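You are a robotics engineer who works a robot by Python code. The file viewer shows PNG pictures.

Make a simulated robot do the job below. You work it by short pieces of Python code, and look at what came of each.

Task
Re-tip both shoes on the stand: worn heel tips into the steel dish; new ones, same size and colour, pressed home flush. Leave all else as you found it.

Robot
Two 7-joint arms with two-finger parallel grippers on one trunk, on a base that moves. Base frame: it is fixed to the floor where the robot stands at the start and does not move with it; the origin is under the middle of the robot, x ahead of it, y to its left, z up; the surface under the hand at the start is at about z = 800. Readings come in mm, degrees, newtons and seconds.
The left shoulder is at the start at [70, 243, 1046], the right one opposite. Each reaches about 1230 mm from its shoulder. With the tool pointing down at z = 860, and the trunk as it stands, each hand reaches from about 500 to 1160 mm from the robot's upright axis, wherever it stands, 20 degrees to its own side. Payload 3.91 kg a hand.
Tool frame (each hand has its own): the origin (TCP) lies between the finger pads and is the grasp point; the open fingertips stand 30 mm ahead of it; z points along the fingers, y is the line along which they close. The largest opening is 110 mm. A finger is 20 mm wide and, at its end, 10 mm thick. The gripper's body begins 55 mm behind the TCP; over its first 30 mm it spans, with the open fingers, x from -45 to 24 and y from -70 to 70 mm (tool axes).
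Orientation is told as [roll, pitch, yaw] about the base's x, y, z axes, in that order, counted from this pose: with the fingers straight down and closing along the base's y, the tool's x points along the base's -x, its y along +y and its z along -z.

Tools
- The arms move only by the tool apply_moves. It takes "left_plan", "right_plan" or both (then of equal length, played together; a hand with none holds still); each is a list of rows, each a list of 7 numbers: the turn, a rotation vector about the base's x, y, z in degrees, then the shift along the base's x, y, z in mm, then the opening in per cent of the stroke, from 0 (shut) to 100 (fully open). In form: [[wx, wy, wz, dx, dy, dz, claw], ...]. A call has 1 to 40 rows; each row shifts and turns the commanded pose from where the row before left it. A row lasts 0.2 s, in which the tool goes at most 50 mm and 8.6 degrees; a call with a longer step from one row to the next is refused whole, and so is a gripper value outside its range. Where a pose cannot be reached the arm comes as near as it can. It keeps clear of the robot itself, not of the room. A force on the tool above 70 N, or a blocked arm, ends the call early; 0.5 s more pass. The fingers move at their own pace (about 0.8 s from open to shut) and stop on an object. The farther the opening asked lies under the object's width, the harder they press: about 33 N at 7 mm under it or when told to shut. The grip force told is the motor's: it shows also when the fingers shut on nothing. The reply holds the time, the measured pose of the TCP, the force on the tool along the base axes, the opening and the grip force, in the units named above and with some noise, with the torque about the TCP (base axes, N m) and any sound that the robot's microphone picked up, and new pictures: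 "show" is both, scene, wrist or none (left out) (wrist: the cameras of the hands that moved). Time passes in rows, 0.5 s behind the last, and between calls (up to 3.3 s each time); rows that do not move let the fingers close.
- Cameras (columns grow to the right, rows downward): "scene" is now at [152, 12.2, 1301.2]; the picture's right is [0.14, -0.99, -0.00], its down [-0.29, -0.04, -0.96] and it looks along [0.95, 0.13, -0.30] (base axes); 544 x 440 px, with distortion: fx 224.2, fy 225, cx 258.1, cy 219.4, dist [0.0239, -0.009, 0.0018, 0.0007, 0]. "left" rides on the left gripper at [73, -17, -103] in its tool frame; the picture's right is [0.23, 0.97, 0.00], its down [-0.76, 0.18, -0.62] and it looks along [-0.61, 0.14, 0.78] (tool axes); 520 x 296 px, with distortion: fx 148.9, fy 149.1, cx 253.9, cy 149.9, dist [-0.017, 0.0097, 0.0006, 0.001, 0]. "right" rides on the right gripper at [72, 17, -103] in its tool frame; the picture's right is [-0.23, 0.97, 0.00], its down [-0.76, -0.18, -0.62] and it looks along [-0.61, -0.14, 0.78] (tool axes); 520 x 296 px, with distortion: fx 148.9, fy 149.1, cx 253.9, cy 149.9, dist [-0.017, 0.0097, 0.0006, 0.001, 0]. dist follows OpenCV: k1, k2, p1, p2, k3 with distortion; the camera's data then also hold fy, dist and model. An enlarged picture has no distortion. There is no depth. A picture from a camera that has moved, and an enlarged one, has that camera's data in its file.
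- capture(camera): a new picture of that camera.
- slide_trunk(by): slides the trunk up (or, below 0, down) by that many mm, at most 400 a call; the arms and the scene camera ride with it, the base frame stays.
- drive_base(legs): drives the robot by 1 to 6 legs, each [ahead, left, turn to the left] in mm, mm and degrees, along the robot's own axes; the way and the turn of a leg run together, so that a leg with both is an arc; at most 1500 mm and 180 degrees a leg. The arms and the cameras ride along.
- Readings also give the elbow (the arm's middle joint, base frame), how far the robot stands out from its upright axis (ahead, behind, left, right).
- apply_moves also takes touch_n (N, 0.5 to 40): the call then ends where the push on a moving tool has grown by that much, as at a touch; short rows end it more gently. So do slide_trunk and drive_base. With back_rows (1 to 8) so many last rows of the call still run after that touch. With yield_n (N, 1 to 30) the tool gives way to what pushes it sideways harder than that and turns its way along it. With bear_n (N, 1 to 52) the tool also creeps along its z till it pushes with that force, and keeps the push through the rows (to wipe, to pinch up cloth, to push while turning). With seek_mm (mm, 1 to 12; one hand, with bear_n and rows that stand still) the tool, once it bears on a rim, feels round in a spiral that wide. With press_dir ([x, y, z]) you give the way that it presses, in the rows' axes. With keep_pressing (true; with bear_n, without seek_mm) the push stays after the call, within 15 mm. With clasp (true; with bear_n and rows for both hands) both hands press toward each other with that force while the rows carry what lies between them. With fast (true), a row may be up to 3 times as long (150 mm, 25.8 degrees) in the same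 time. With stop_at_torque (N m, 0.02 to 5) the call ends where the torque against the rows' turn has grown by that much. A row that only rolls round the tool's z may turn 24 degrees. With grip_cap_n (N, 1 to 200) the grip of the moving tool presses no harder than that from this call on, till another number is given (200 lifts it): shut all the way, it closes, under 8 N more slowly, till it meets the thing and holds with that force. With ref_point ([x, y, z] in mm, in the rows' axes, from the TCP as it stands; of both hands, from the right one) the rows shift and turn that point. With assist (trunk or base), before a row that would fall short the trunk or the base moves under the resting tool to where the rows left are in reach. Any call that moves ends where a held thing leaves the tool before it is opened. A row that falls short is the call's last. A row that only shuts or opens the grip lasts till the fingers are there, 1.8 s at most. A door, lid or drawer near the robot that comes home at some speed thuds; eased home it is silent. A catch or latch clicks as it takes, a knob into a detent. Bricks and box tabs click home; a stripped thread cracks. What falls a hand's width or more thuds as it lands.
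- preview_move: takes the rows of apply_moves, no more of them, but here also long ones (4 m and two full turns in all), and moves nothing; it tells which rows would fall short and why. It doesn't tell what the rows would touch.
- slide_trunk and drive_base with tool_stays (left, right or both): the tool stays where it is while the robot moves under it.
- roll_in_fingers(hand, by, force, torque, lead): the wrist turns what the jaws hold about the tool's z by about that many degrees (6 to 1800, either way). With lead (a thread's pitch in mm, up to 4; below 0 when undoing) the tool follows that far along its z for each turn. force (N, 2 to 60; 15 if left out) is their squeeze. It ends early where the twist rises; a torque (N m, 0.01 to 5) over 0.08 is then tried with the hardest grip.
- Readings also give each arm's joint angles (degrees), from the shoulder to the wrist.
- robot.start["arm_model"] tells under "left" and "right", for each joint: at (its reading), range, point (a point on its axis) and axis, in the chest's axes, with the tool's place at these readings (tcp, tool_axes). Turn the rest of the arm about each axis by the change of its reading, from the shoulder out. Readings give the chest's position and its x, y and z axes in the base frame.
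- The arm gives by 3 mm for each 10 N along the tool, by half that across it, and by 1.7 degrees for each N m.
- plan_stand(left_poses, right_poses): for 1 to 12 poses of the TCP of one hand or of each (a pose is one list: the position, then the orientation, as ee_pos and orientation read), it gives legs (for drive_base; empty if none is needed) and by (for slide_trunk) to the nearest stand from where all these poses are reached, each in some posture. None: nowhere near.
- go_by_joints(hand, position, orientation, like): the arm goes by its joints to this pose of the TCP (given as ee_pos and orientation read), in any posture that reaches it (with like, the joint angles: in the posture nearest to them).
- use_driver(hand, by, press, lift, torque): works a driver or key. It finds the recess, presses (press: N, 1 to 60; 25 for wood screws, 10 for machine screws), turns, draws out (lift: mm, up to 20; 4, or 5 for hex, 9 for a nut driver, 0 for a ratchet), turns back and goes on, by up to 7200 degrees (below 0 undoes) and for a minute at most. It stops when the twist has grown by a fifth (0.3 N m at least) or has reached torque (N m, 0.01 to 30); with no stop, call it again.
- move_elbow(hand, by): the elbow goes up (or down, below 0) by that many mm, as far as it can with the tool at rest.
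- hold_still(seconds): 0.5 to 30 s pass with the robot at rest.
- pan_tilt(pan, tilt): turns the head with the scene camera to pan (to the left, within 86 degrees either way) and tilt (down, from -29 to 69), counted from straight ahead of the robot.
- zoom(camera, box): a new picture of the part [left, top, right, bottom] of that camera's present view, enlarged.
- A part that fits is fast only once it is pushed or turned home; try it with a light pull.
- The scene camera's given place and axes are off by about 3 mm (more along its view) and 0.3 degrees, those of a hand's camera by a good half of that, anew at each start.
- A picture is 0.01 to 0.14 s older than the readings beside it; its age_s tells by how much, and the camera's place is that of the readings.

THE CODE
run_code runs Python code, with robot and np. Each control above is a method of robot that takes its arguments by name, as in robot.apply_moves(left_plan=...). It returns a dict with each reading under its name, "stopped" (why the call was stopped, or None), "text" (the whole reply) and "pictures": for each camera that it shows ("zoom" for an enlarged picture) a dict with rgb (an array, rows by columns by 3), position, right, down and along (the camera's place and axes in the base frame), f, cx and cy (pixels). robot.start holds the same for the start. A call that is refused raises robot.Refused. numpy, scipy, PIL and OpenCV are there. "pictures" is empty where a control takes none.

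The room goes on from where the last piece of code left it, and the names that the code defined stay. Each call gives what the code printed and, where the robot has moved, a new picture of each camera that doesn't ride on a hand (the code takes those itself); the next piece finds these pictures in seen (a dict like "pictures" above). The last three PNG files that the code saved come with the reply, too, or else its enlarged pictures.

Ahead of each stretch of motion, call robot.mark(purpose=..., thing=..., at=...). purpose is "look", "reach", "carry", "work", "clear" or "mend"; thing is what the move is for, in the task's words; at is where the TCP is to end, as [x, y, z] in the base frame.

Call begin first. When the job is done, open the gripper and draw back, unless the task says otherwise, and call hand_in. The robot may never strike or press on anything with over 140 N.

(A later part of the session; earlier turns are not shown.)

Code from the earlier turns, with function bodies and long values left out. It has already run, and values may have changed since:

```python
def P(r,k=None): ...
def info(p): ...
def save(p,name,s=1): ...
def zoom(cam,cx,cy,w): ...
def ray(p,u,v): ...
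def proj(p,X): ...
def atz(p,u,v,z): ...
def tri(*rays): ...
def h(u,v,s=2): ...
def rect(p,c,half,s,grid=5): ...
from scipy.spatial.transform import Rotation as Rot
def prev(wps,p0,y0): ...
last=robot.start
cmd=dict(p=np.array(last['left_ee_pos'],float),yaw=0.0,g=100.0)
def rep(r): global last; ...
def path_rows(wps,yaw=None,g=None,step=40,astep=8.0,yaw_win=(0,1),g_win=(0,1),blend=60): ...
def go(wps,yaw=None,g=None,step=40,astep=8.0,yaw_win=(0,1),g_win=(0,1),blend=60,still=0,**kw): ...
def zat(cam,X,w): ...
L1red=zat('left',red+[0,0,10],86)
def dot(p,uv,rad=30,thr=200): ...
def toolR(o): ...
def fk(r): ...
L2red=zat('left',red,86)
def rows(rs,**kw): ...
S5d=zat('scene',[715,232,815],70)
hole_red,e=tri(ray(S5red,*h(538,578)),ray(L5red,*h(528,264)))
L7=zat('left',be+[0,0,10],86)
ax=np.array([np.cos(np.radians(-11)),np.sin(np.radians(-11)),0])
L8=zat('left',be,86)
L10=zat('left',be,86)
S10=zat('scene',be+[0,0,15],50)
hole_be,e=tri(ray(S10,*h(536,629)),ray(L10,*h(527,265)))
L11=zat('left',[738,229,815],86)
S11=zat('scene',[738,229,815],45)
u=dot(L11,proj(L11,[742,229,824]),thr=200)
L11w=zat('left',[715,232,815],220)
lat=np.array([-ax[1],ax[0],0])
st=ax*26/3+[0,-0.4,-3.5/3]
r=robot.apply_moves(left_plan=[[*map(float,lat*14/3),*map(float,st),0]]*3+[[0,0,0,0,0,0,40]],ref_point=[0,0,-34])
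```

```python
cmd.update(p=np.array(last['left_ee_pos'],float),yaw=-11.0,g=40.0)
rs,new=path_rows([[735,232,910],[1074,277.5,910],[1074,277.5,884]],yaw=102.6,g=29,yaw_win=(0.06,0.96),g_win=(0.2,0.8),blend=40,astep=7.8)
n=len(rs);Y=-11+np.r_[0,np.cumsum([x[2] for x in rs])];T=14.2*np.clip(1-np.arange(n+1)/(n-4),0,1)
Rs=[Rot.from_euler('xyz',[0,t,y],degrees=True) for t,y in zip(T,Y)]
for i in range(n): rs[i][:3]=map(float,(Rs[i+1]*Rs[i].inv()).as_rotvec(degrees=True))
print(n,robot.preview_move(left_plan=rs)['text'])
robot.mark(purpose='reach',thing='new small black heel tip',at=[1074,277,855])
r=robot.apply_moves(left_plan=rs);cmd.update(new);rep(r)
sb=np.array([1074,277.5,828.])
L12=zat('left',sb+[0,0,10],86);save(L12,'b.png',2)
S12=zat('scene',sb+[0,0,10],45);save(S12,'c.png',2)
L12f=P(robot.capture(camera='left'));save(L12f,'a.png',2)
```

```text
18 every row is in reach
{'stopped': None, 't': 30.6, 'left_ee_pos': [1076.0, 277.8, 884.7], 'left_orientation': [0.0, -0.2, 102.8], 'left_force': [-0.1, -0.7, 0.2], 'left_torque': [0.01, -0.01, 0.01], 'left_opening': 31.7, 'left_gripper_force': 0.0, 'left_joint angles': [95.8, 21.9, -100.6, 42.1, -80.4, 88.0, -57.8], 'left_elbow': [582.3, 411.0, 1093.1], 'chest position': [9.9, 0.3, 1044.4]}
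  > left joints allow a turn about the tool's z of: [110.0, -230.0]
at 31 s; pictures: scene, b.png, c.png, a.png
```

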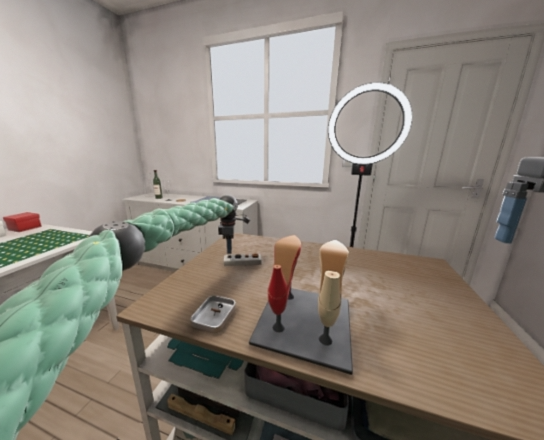

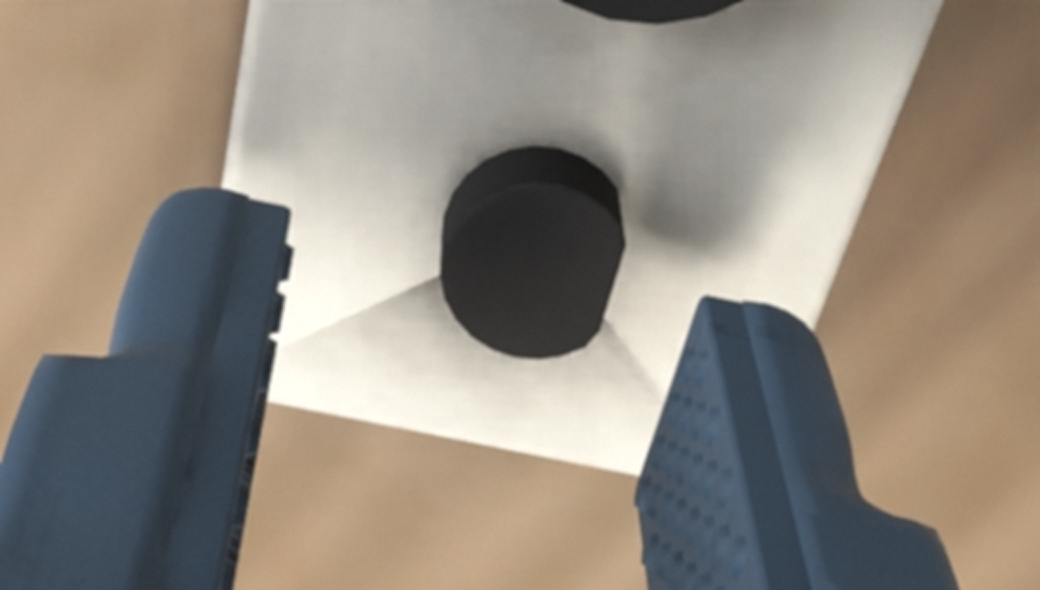

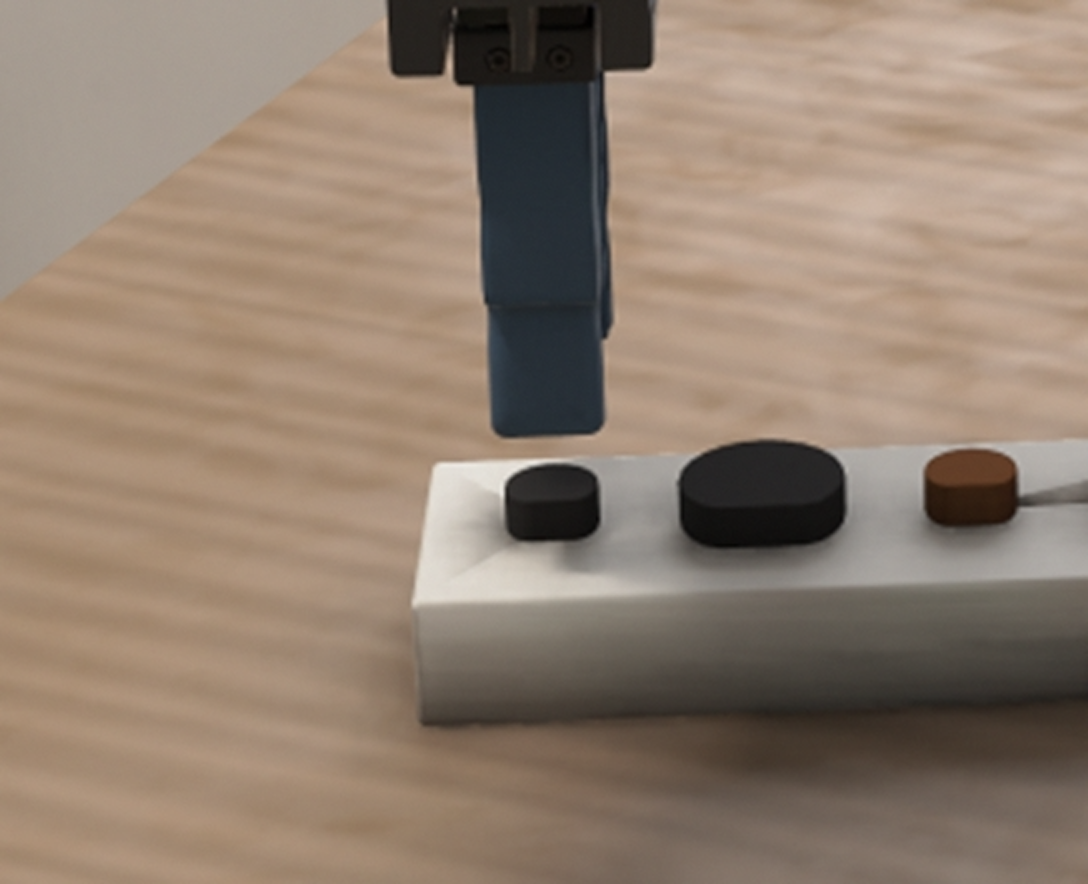

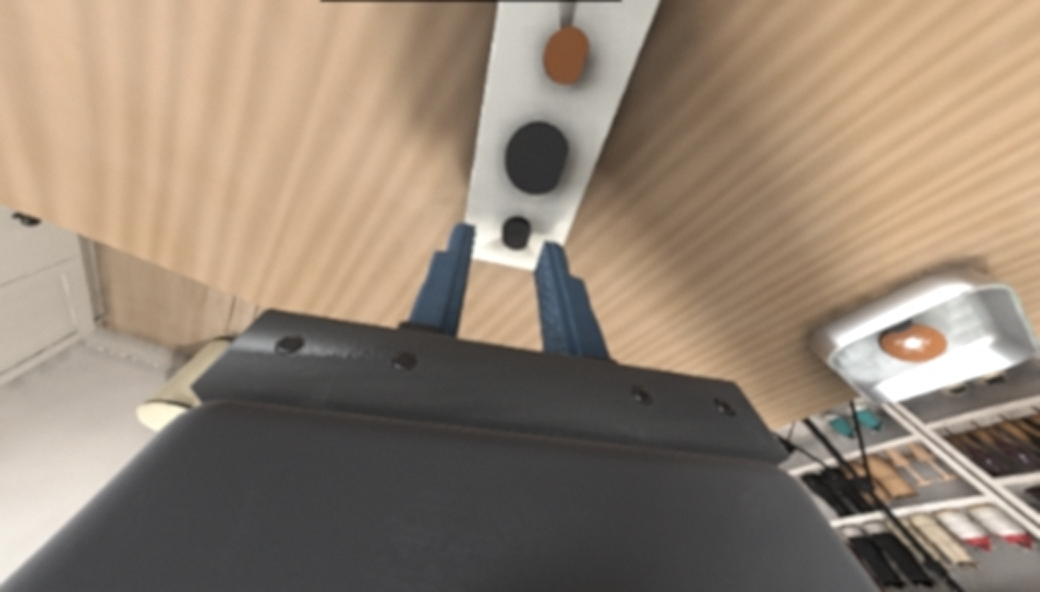

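```python
def C(p): return np.stack([p['right'],p['down'],p['along']],1)
Fs=[]
for p,m in ((L1red,[648.4,37.2,1052.13]),(L2red,[649.14,37.78,1021.72]),(L7,[629.4,-95.41,1047.28])):
    Fs.append(C(p).T@(np.array(m)+10.5*ax-p['position']))
Fs.append(C(L8).T@(np.array([640.37,-95.2,1022.16])-L8['position']))
print(np.array(Fs));Fc=np.mean(Fs,0)
def F(p): return p['position']+C(p)@Fc
f=F(L12);print('F',f,'corners',atz(L12,*h(704,296),f[2]),atz(L12,*h(291,207),f[2]))
print('finger corner tri',tri(ray(S12,*h(603,431)),ray(L12,*h(790,309))))
print('tip top',tri(ray(S12,*h(552,483)),ray(L12,*h(532,271))))
print('flat corners',tri(ray(S12,*h(527,502)),ray(L12,*h(600,329))),tri(ray(S12,*h(577,501)),ray(L12,*h(625,242))))
print('rack corner',tri(ray(S12,*h(433,464)),ray(L12f,*h(463,258))))
def gam(im,g=0.5): return (255*(im/255.)**g).astype(np.uint8)
save(gam(np.hstack([rect(L12,sb,25,10),rect(S12,sb,25,10)])),'a.png')
save(rect(L12f,[1085,240,820],80,6,10),'b.png')
```

```text
[[ -0.71 -25.26 154.29]
 [ -1.09 -25.02 153.44]
 [ -1.82 -25.23 153.03]
 [ -1.38 -25.17 153.36]]
F [1078.05  279.82  848.98] corners [1063.01  265.73  848.98] [1097.01  273.34  848.98]
finger corner tri (array([1056.63,  262.04,  850.23]), [1.03, 1.03])
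tip top (array([1072.62,  276.94,  830.58]), [0.99, 0.99])
flat corners (array([1064.04,  279.53,  830.64]), [0.97, 0.97]) (array([1066.17,  270.47,  830.43]), [1.14, 1.14])
rack corner (array([1094.11,  307.52,  822.5 ]), [1.49, 1.49])
at 31 s; pictures: a.png, b.png
```

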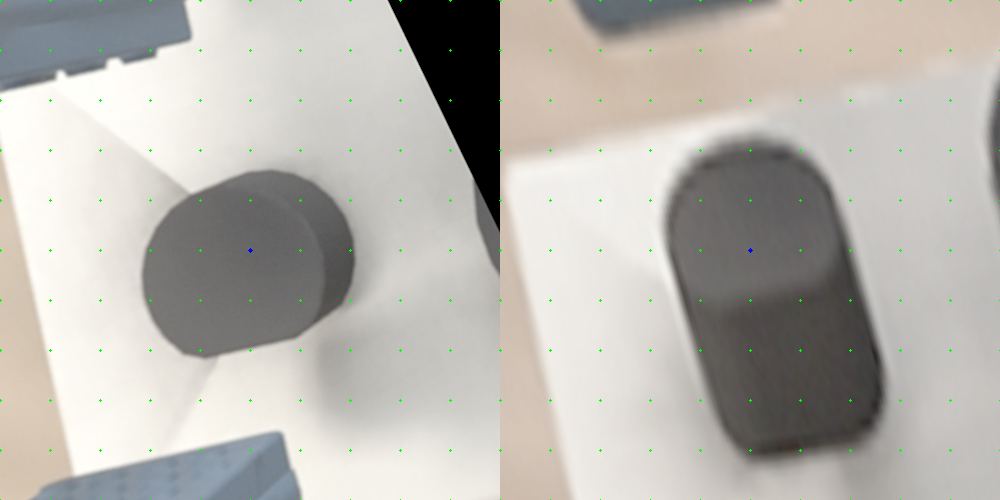

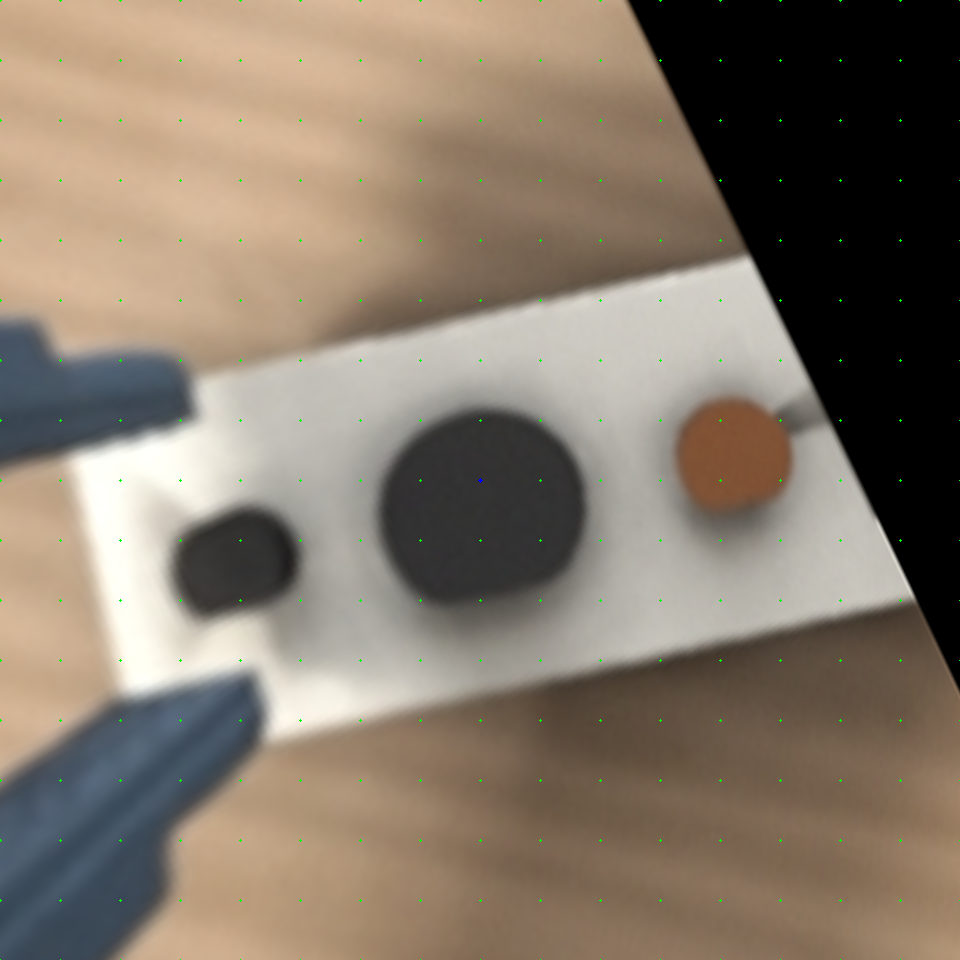

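```python
sb=atz(L12,*h(532,271),830);print(sb)
dl=sb+[0,0,-6.6]-f;print(dl)
r=go([cmd['p']+dl*[1,1,0.5],cmd['p']+dl],step=12)
L13=zat('left',sb,86);save(L13,'b.png',2)
S13=zat('scene',sb,45);save(S13,'c.png',2)
f=F(L13);print(f)
save(gam(np.hstack([rect(L13,sb,25,10),rect(L13,f,25,10)])),'a.png')
```

```text
[1072.33  278.27  830.  ]
[ -5.72  -1.55 -25.58]
{'stopped': None, 't': 31.9, 'left_ee_pos': [1069.9, 274.9, 857.6], 'left_orientation': [0.1, -0.2, 102.6], 'left_force': [0.3, 1.0, -0.5], 'left_torque': [0.0, 0.01, 0.02], 'left_opening': 31.7, 'left_gripper_force': 0.0, 'left_joint angles': [94.6, 22.9, -100.8, 44.4, -80.9, 86.3, -56.5], 'left_elbow': [578.0, 420.0, 1078.6], 'chest position': [10.0, 0.1, 1044.4]}
  > left joints allow a turn about the tool's z of: [110.0, -230.0]
cmd {'p': array([1068.28,  275.95,  858.42]), 'yaw': 102.6, 'g': 29} 4
[1071.86  278.64  823.71]
at 32 s; pictures: scene, b.png, c.png, a.png
```

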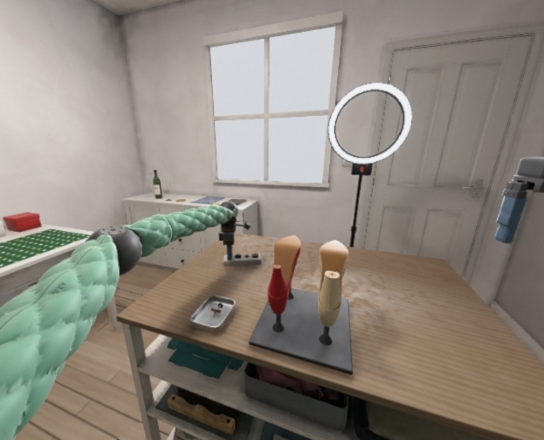

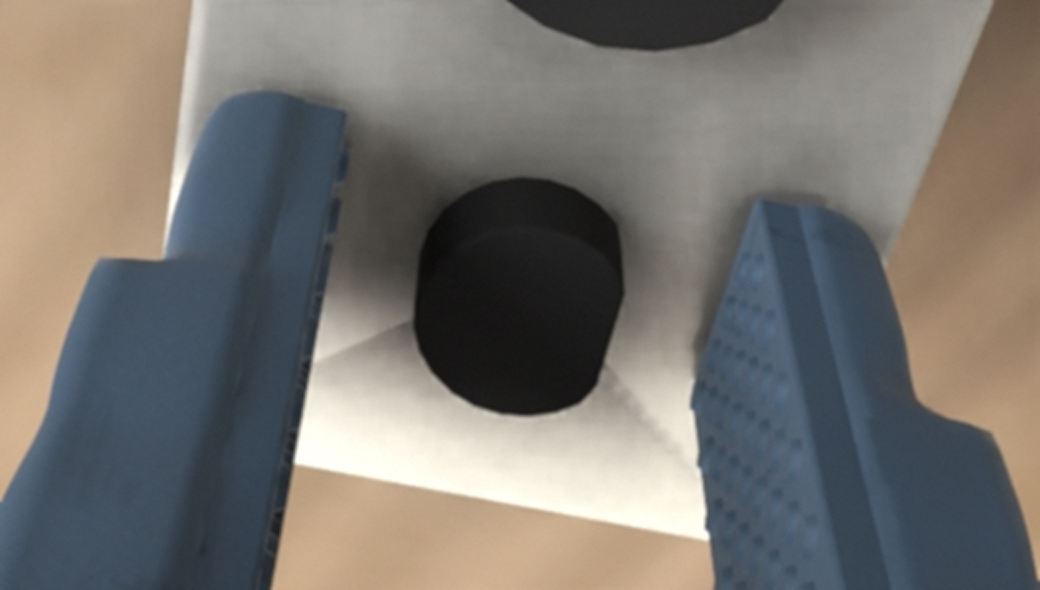

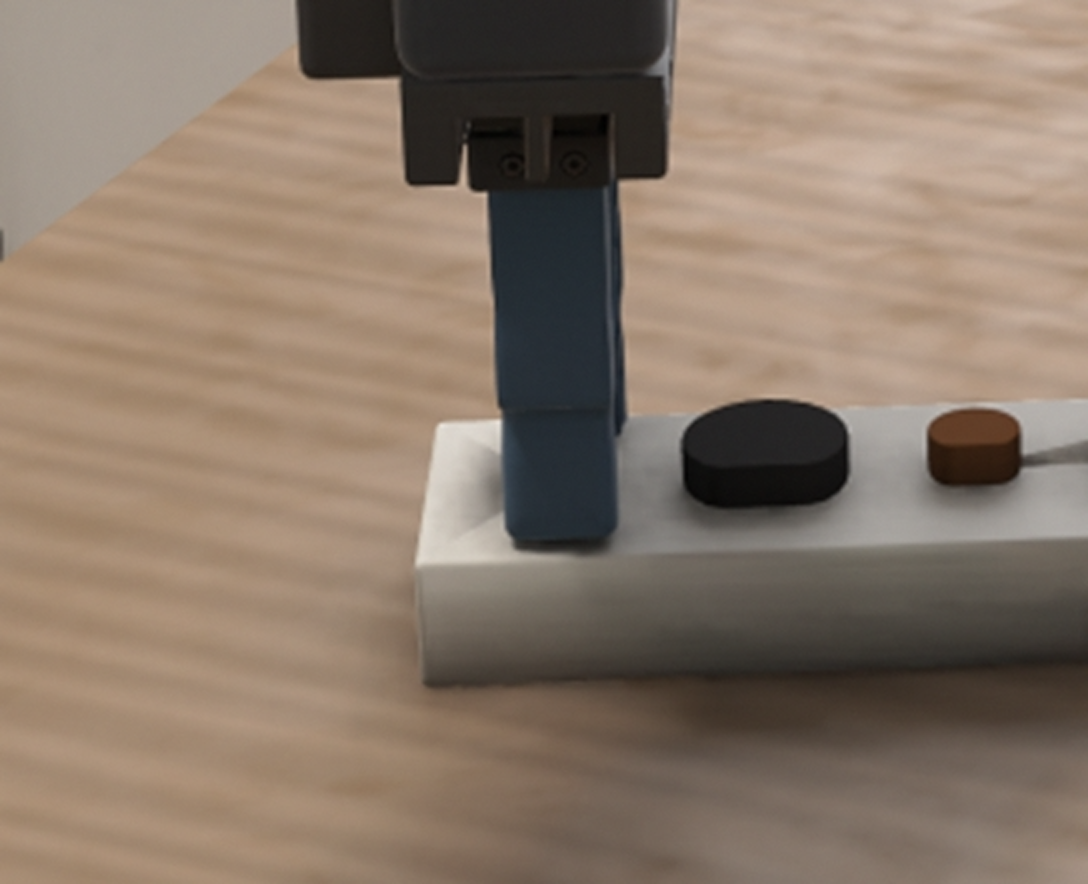

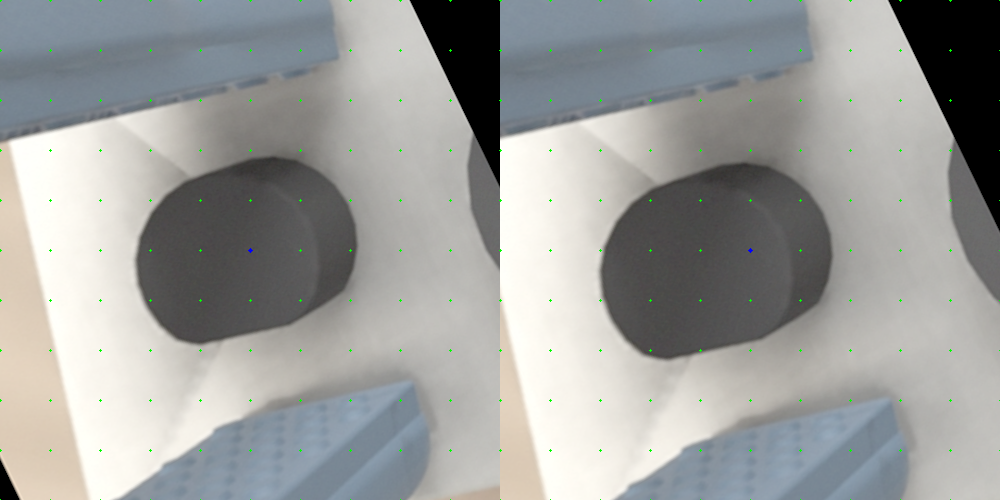

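```python
r=rows([[0,0,0,-0.35,1.6,0,24],[0,0,0,0,0,0,0],[0,0,0,0,0,0,0]])
L14=zat('left',sb,86);save(L14,'a.png',2)
assert 13<r['left_opening']<18
robot.mark(purpose='carry',thing='new small black heel tip to the red shoe',at=[658,35,1082])
r=rows([[0,0,0,0,0,z,0] for z in (3,5,6,8,10)])
L15=zat('left',sb+[0,0,25],86);save(L15,'b.png',2)
S15=zat('scene',sb,45);save(S15,'c.png',2)
```

```text
{'stopped': None, 't': 32.8, 'left_ee_pos': [1069.1, 276.8, 858.5], 'left_orientation': [0.1, -0.3, 102.6], 'left_force': [-3.1, 4.4, 3.8], 'left_mean force': [-0.42, -0.01, 1.99], 'left_torque': [0.22, 0.03, -0.08], 'left_opening': 15.9, 'left_gripper_force': 30.6, 'left_joint angles': [94.6, 23.1, -100.9, 44.6, -80.9, 86.3, -56.5], 'left_elbow': [579.9, 422.9, 1079.5], 'chest position': [9.9, 0.1, 1044.4]}
  > left joints allow a turn about the tool's z of: [110.0, -230.0]
cmd {'p': array([1067.93,  277.55,  858.42]), 'yaw': np.float64(102.6), 'g': np.float64(0.0)}
{'stopped': 'stopped in row 5 (left hand): the held thing left the tool; the commanded pose is now the measured one', 't': 34.5, 'left_ee_pos': [1071.1, 276.3, 889.3], 'left_orientation': [0.1, -0.3, 102.6], 'left_force': [-1.1, -0.4, 0.3], 'left_torque': [-0.02, -0.01, 0.03], 'left_opening': 0.3, 'left_gripper_force': 25.6, 'left_joint angles': [96.2, 22.9, -100.4, 44.0, -80.6, 88.3, -56.8], 'left_elbow': [579.0, 417.3, 1096.3], 'chest position': [9.7, 0.0, 1044.4]}
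  > left joints allow a turn about the tool's z of: [110.0, -230.0]
  > stopped in row 5 (left hand): the held thing left the tool; the commanded pose is now the measured one
cmd {'p': array([1071.1,  276.3,  889.3]), 'yaw': np.float64(102.6), 'g': np.float64(0.0)}
at 35 s; pictures: scene, a.png, b.png, c.png
```

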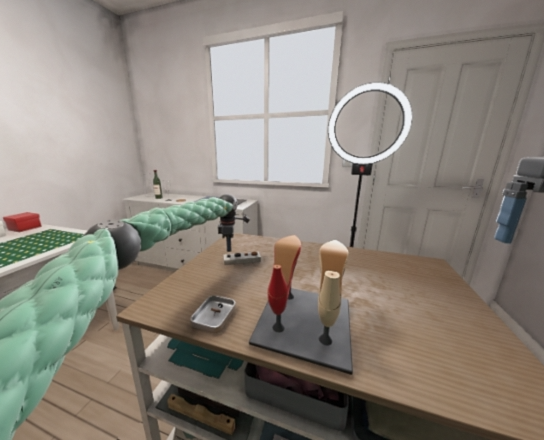

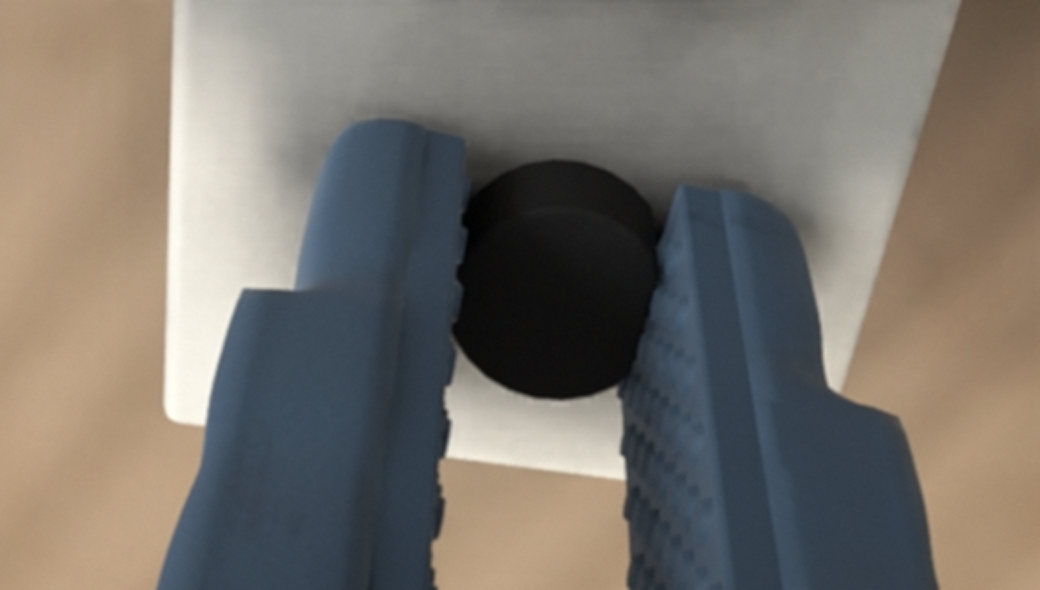

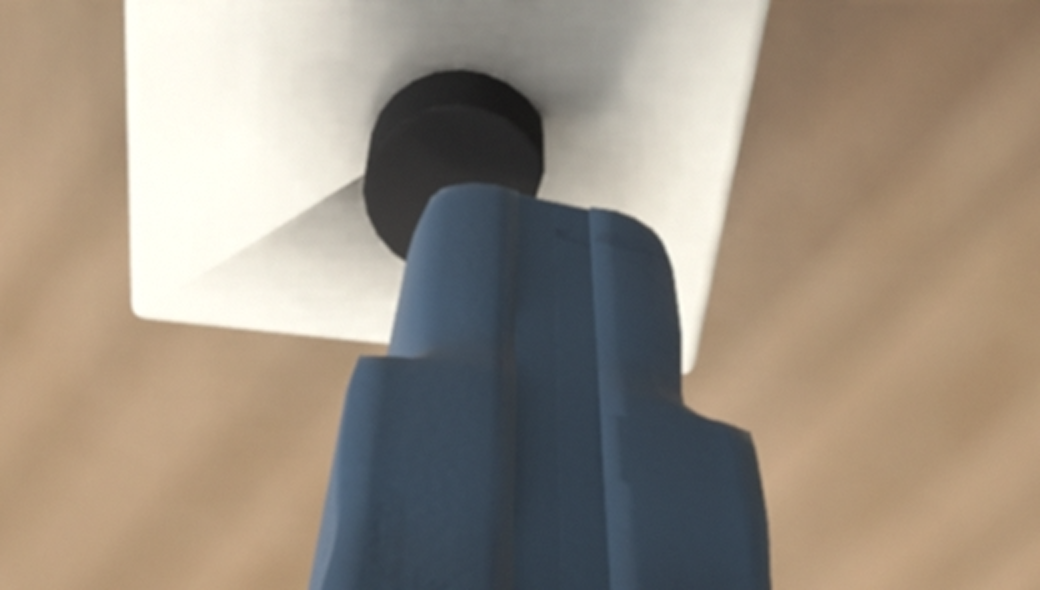

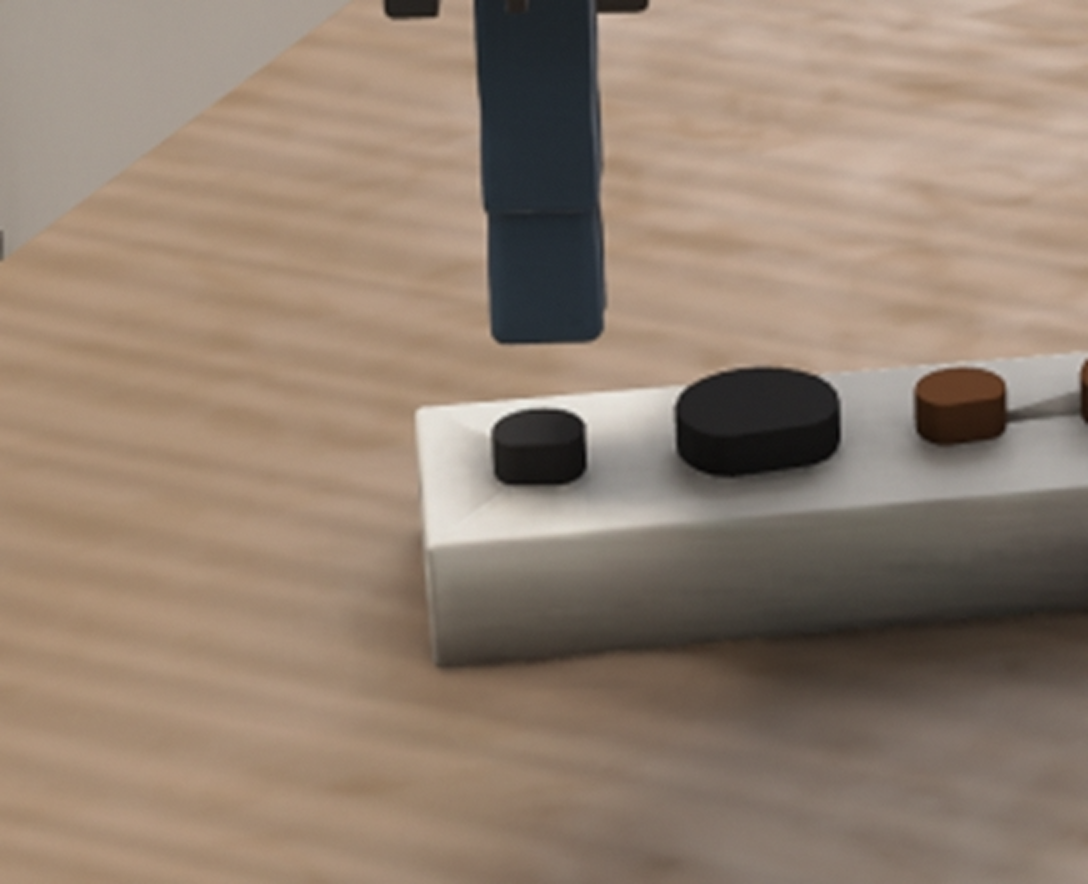

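```python
S16=zat('scene',[1092,219,820],50);save(S16,'c.png',2)
L16f=P(robot.capture(camera='left'))
L16w=zat('left',[1090,235,825],200)
save(np.hstack([rect(L12f,[1090,230,830],100,3,10),rect(L16w,[1090,230,830],100,3,10)]),'b.png')
print(F(L14),F(L15))
save(gam(np.hstack([rect(L14,sb,25,10),rect(L15,sb,25,10)])),'a.png')
```

```text
[1070.62  278.79  823.07] [1071.7   279.75  854.19]
at 35 s; pictures: c.png, b.png, a.png
```

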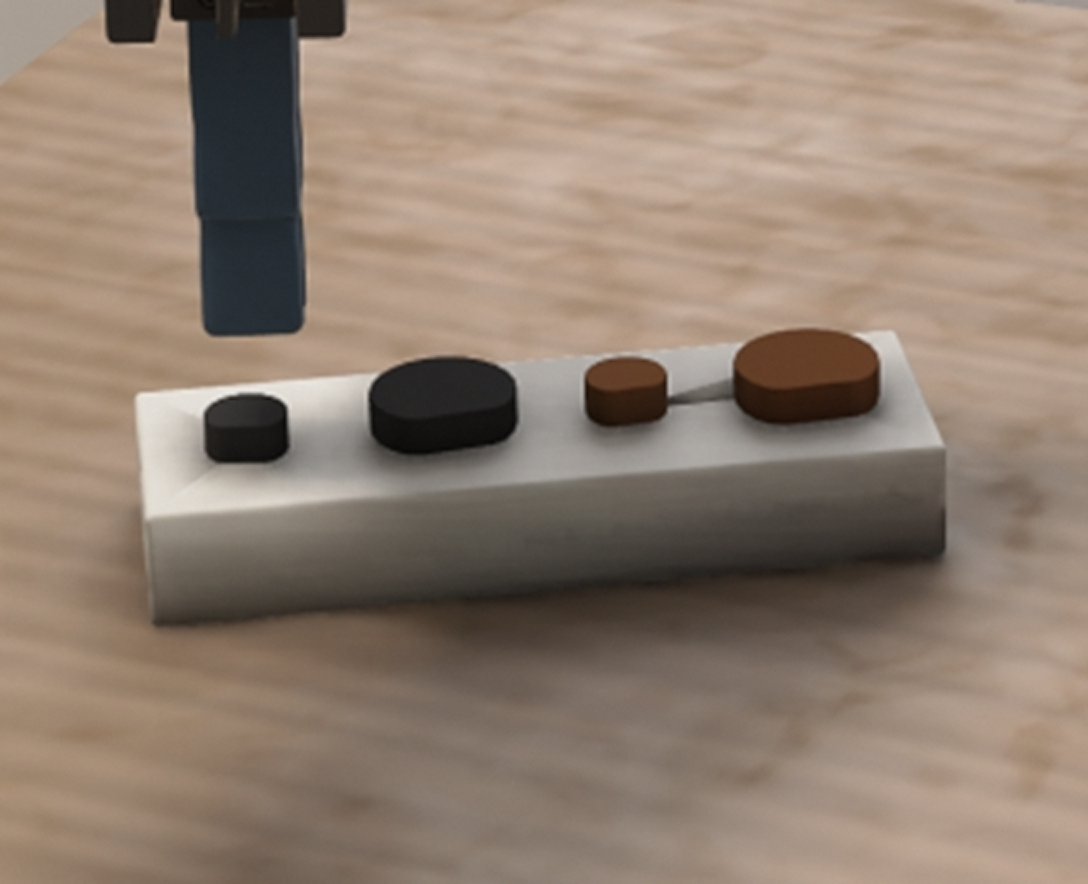

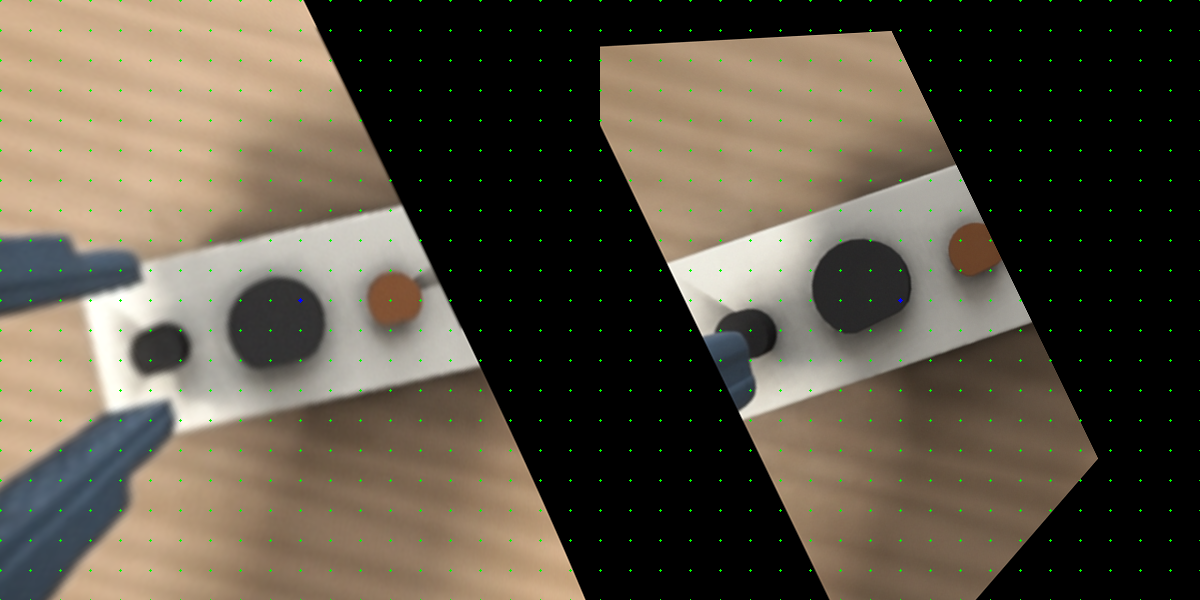

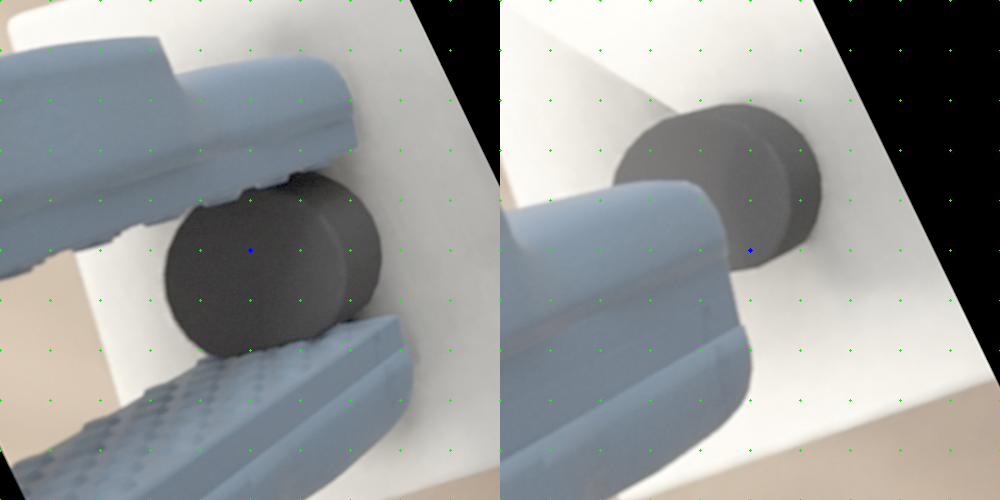

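```python
robot.mark(purpose='mend',thing='grip the new small black heel tip anew, by its sides',at=[1076,280,859])
r=go([[1075.5,280.3,878]],yaw=13,g=21,g_win=(0,0.4))
sb=np.array([1076,281,829.])
L17=zat('left',sb+[0,0,5],86);save(L17,'b.png',2)
S17=zat('scene',sb+[0,0,5],45);save(S17,'c.png',2)
print(F(L17))
```

```text
{'stopped': None, 't': 38.4, 'left_ee_pos': [1074.8, 282.0, 877.7], 'left_orientation': [0.2, 0.0, 13.1], 'left_force': [-0.1, -0.5, 0.1], 'left_torque': [-0.02, 0.01, -0.03], 'left_opening': 21.7, 'left_gripper_force': 0.1, 'left_joint angles': [94.4, 22.8, -97.2, 42.9, -83.6, 88.8, -147.0], 'left_elbow': [581.7, 417.2, 1080.6], 'chest position': [10.0, 0.1, 1044.4]}
  > left joints allow a turn about the tool's z of: [20.0, -320.0]
cmd {'p': array([1075.5,  280.3,  878. ]), 'yaw': 13, 'g': 21} 13
[1076.37  282.24  844.82]
at 38 s; pictures: scene, b.png, c.png
```

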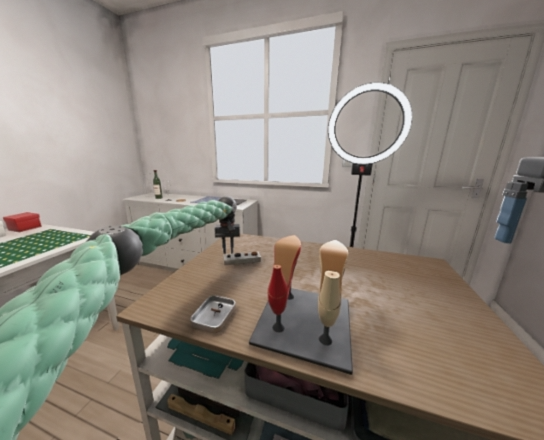

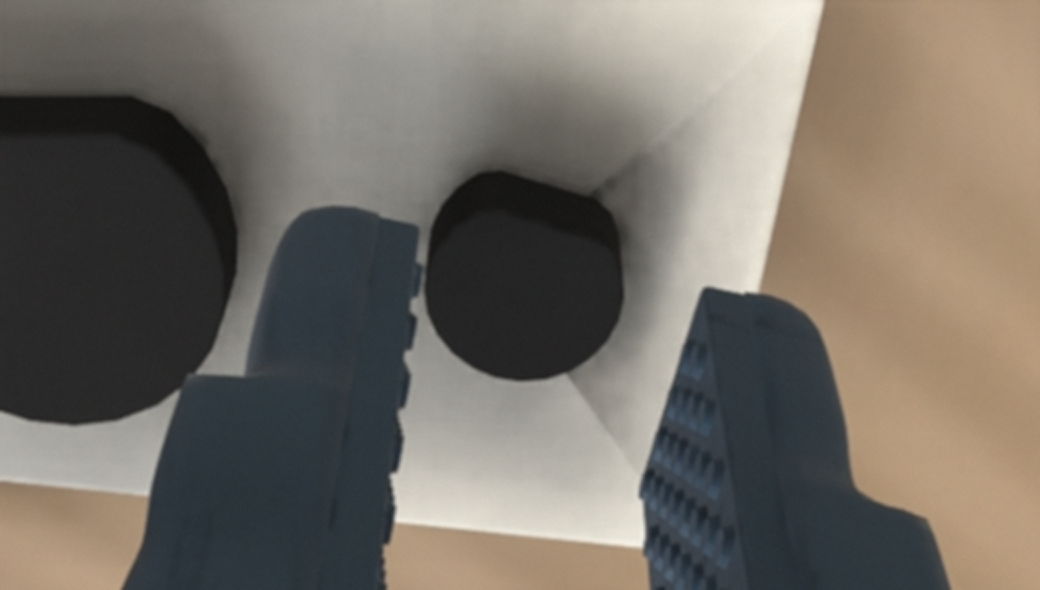

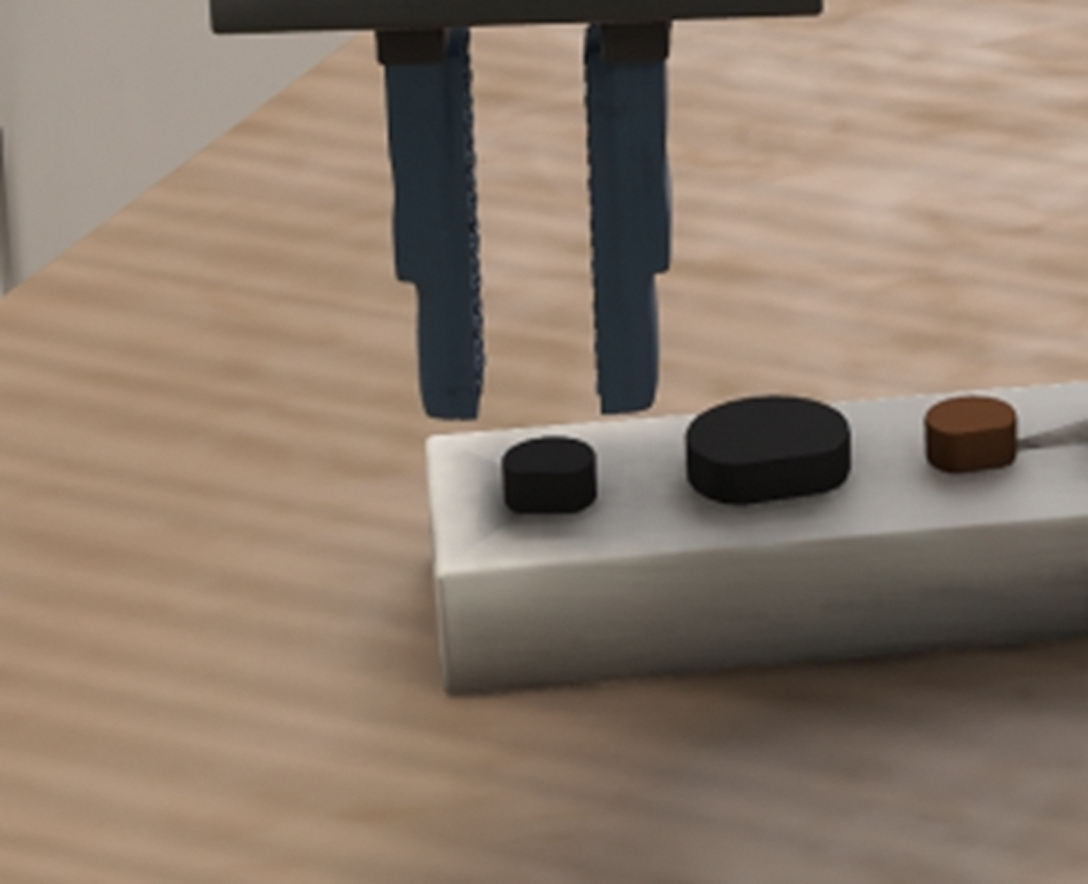

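```python
def u2(a): return np.array([np.cos(np.radians(a)),np.sin(np.radians(a)),0])
fa=tri(ray(S17,*h(476,417)),ray(L17,*h(705,287)));fb=tri(ray(S17,*h(602,413)),ray(L17,*h(419,226)))
m=(fa[0]+fb[0])/2+10.5*u2(13);print(fa,fb,m,np.degrees(np.arctan2(*(fa[0]-fb[0])[[1,0]]))-90)
t=tri(ray(S17,*h(548,456)),ray(L17,*h(524,294)));print(t)
print('flat bottom',tri(ray(S17,*h(547,513)),ray(L17,*h(549,183))))
save(gam(np.hstack([rect(L17,t[0],25,12),rect(L17,m,25,12)])),'a.png')
```

```text
(array([1063.33,  291.17,  845.12]), [0.67, 0.67]) (array([1069.2 ,  267.94,  844.48]), [0.5, 0.5]) [1076.49  281.92  844.8 ] 14.189662432380615
(array([1077.35,  281.32,  830.61]), [0.48, 0.48])
flat bottom (array([1069.98,  280.08,  822.23]), [0.67, 0.67])
at 38 s; pictures: a.png
```

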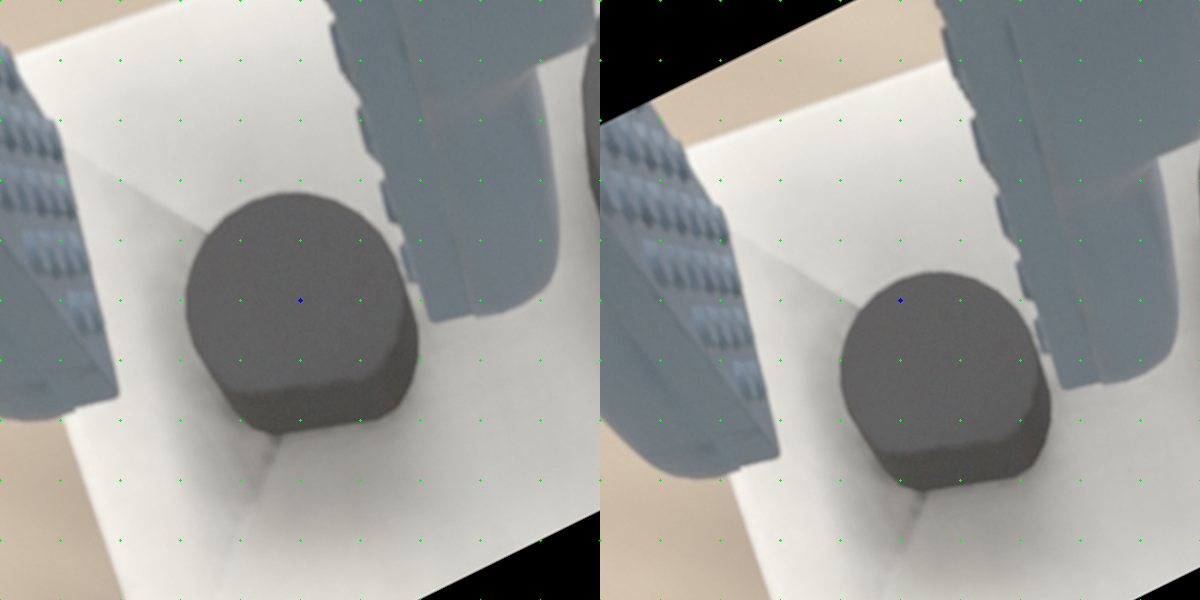

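```python
sb=t[0]
r=go([cmd['p']+[0.2,-0.4,-21.0]],yaw=8.4,step=9)
L18=zat('left',sb,86);save(L18,'b.png',2)
S18=zat('scene',sb,45);save(S18,'c.png',2)
print(F(L18))
save(gam(np.hstack([rect(L18,sb,25,12),rect(L18,F(L18),25,12)])),'a.png')
```

```text
{'stopped': None, 't': 39.6, 'left_ee_pos': [1074.1, 282.0, 856.4], 'left_orientation': [0.1, -0.3, 8.2], 'left_force': [0.5, -0.2, 0.0], 'left_torque': [0.0, 0.0, 0.01], 'left_opening': 21.7, 'left_gripper_force': 0.0, 'left_joint angles': [93.2, 22.9, -97.1, 43.2, -84.0, 87.3, -151.7], 'left_elbow': [580.9, 418.8, 1069.6], 'chest position': [9.9, 0.2, 1044.4]}
  > left joints allow a turn about the tool's z of: [10.0, -320.0]
cmd {'p': array([1075.7,  279.9,  857. ]), 'yaw': 8.4, 'g': 21} 4
[1076.91  282.53  823.43]
at 40 s; pictures: scene, b.png, c.png, a.png
```

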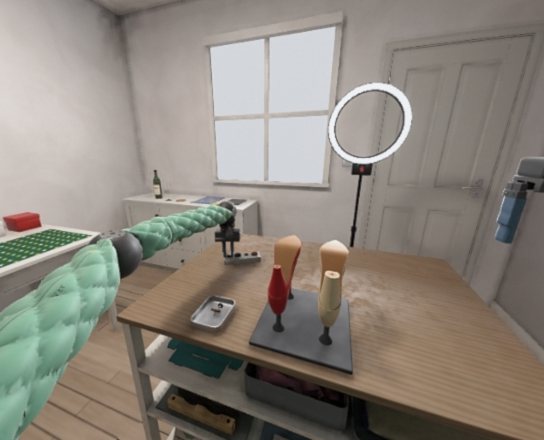

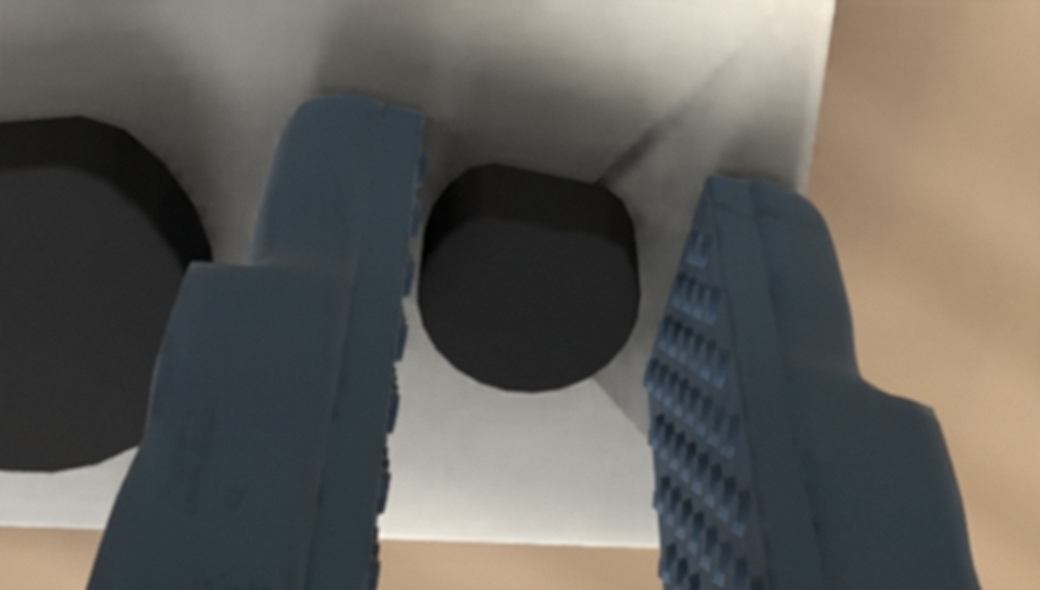

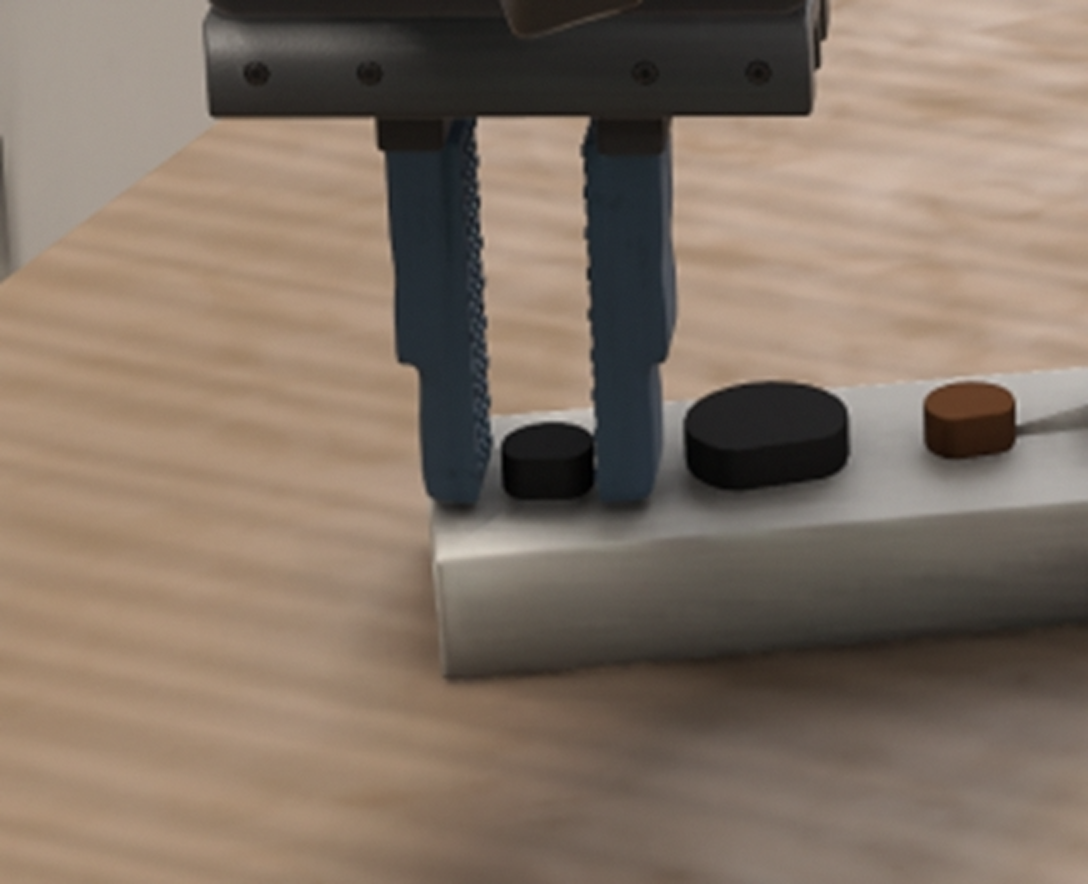

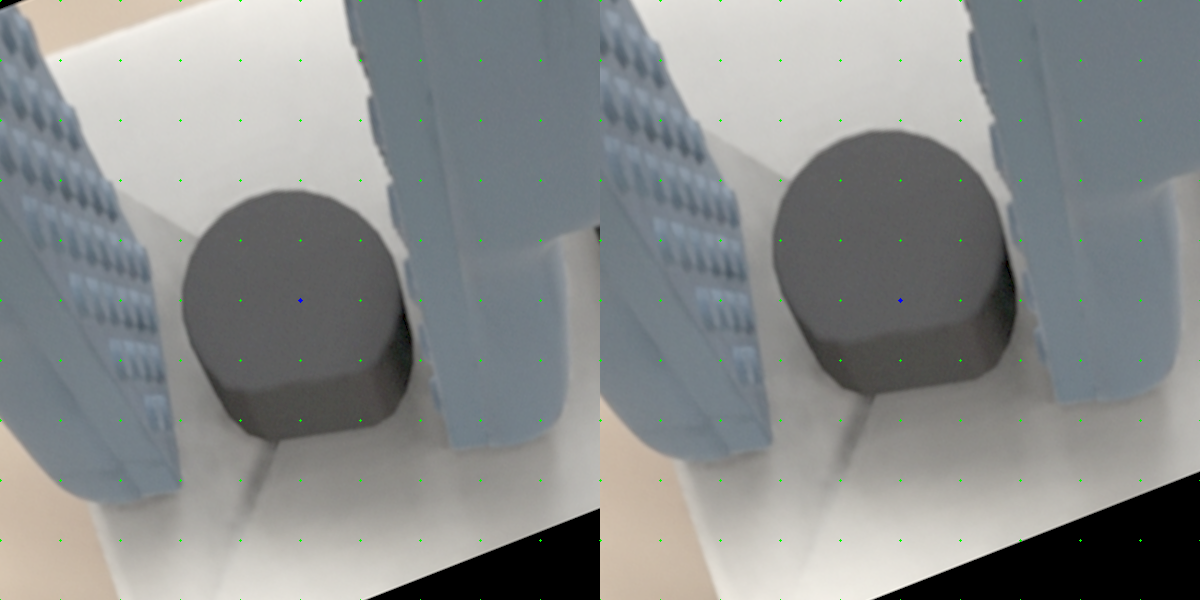

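```python
r=rows([[0,0,0,0.1,-0.6,0,0]]+[[0,0,0,0,0,0,0]]*3,grip_cap_n=15)
L19=zat('left',sb,86);save(L19,'b.png',2)
S19=zat('scene',sb,45);save(S19,'c.png',2)
print(F(L19))
```

```text
{'stopped': None, 't': 41.2, 'left_ee_pos': [1074.1, 279.7, 857.2], 'left_orientation': [-0.1, -0.2, 8.3], 'left_force': [-0.9, 1.0, -0.1], 'left_mean force': [0.18, -0.25, 0.37], 'left_torque': [0.02, 0.01, 0.06], 'left_opening': 17.7, 'left_gripper_force': 14.1, 'left_joint angles': [93.2, 22.9, -97.0, 43.2, -83.9, 87.4, -151.5], 'left_elbow': [580.9, 418.8, 1069.6], 'chest position': [10.2, 0.1, 1044.4]}
  > left joints allow a turn about the tool's z of: [10.0, -320.0]
cmd {'p': array([1075.8,  279.3,  857. ]), 'yaw': np.float64(8.4), 'g': np.float64(0.0)}
[1077.52  281.12  823.01]
at 42 s; pictures: scene, b.png, c.png
```

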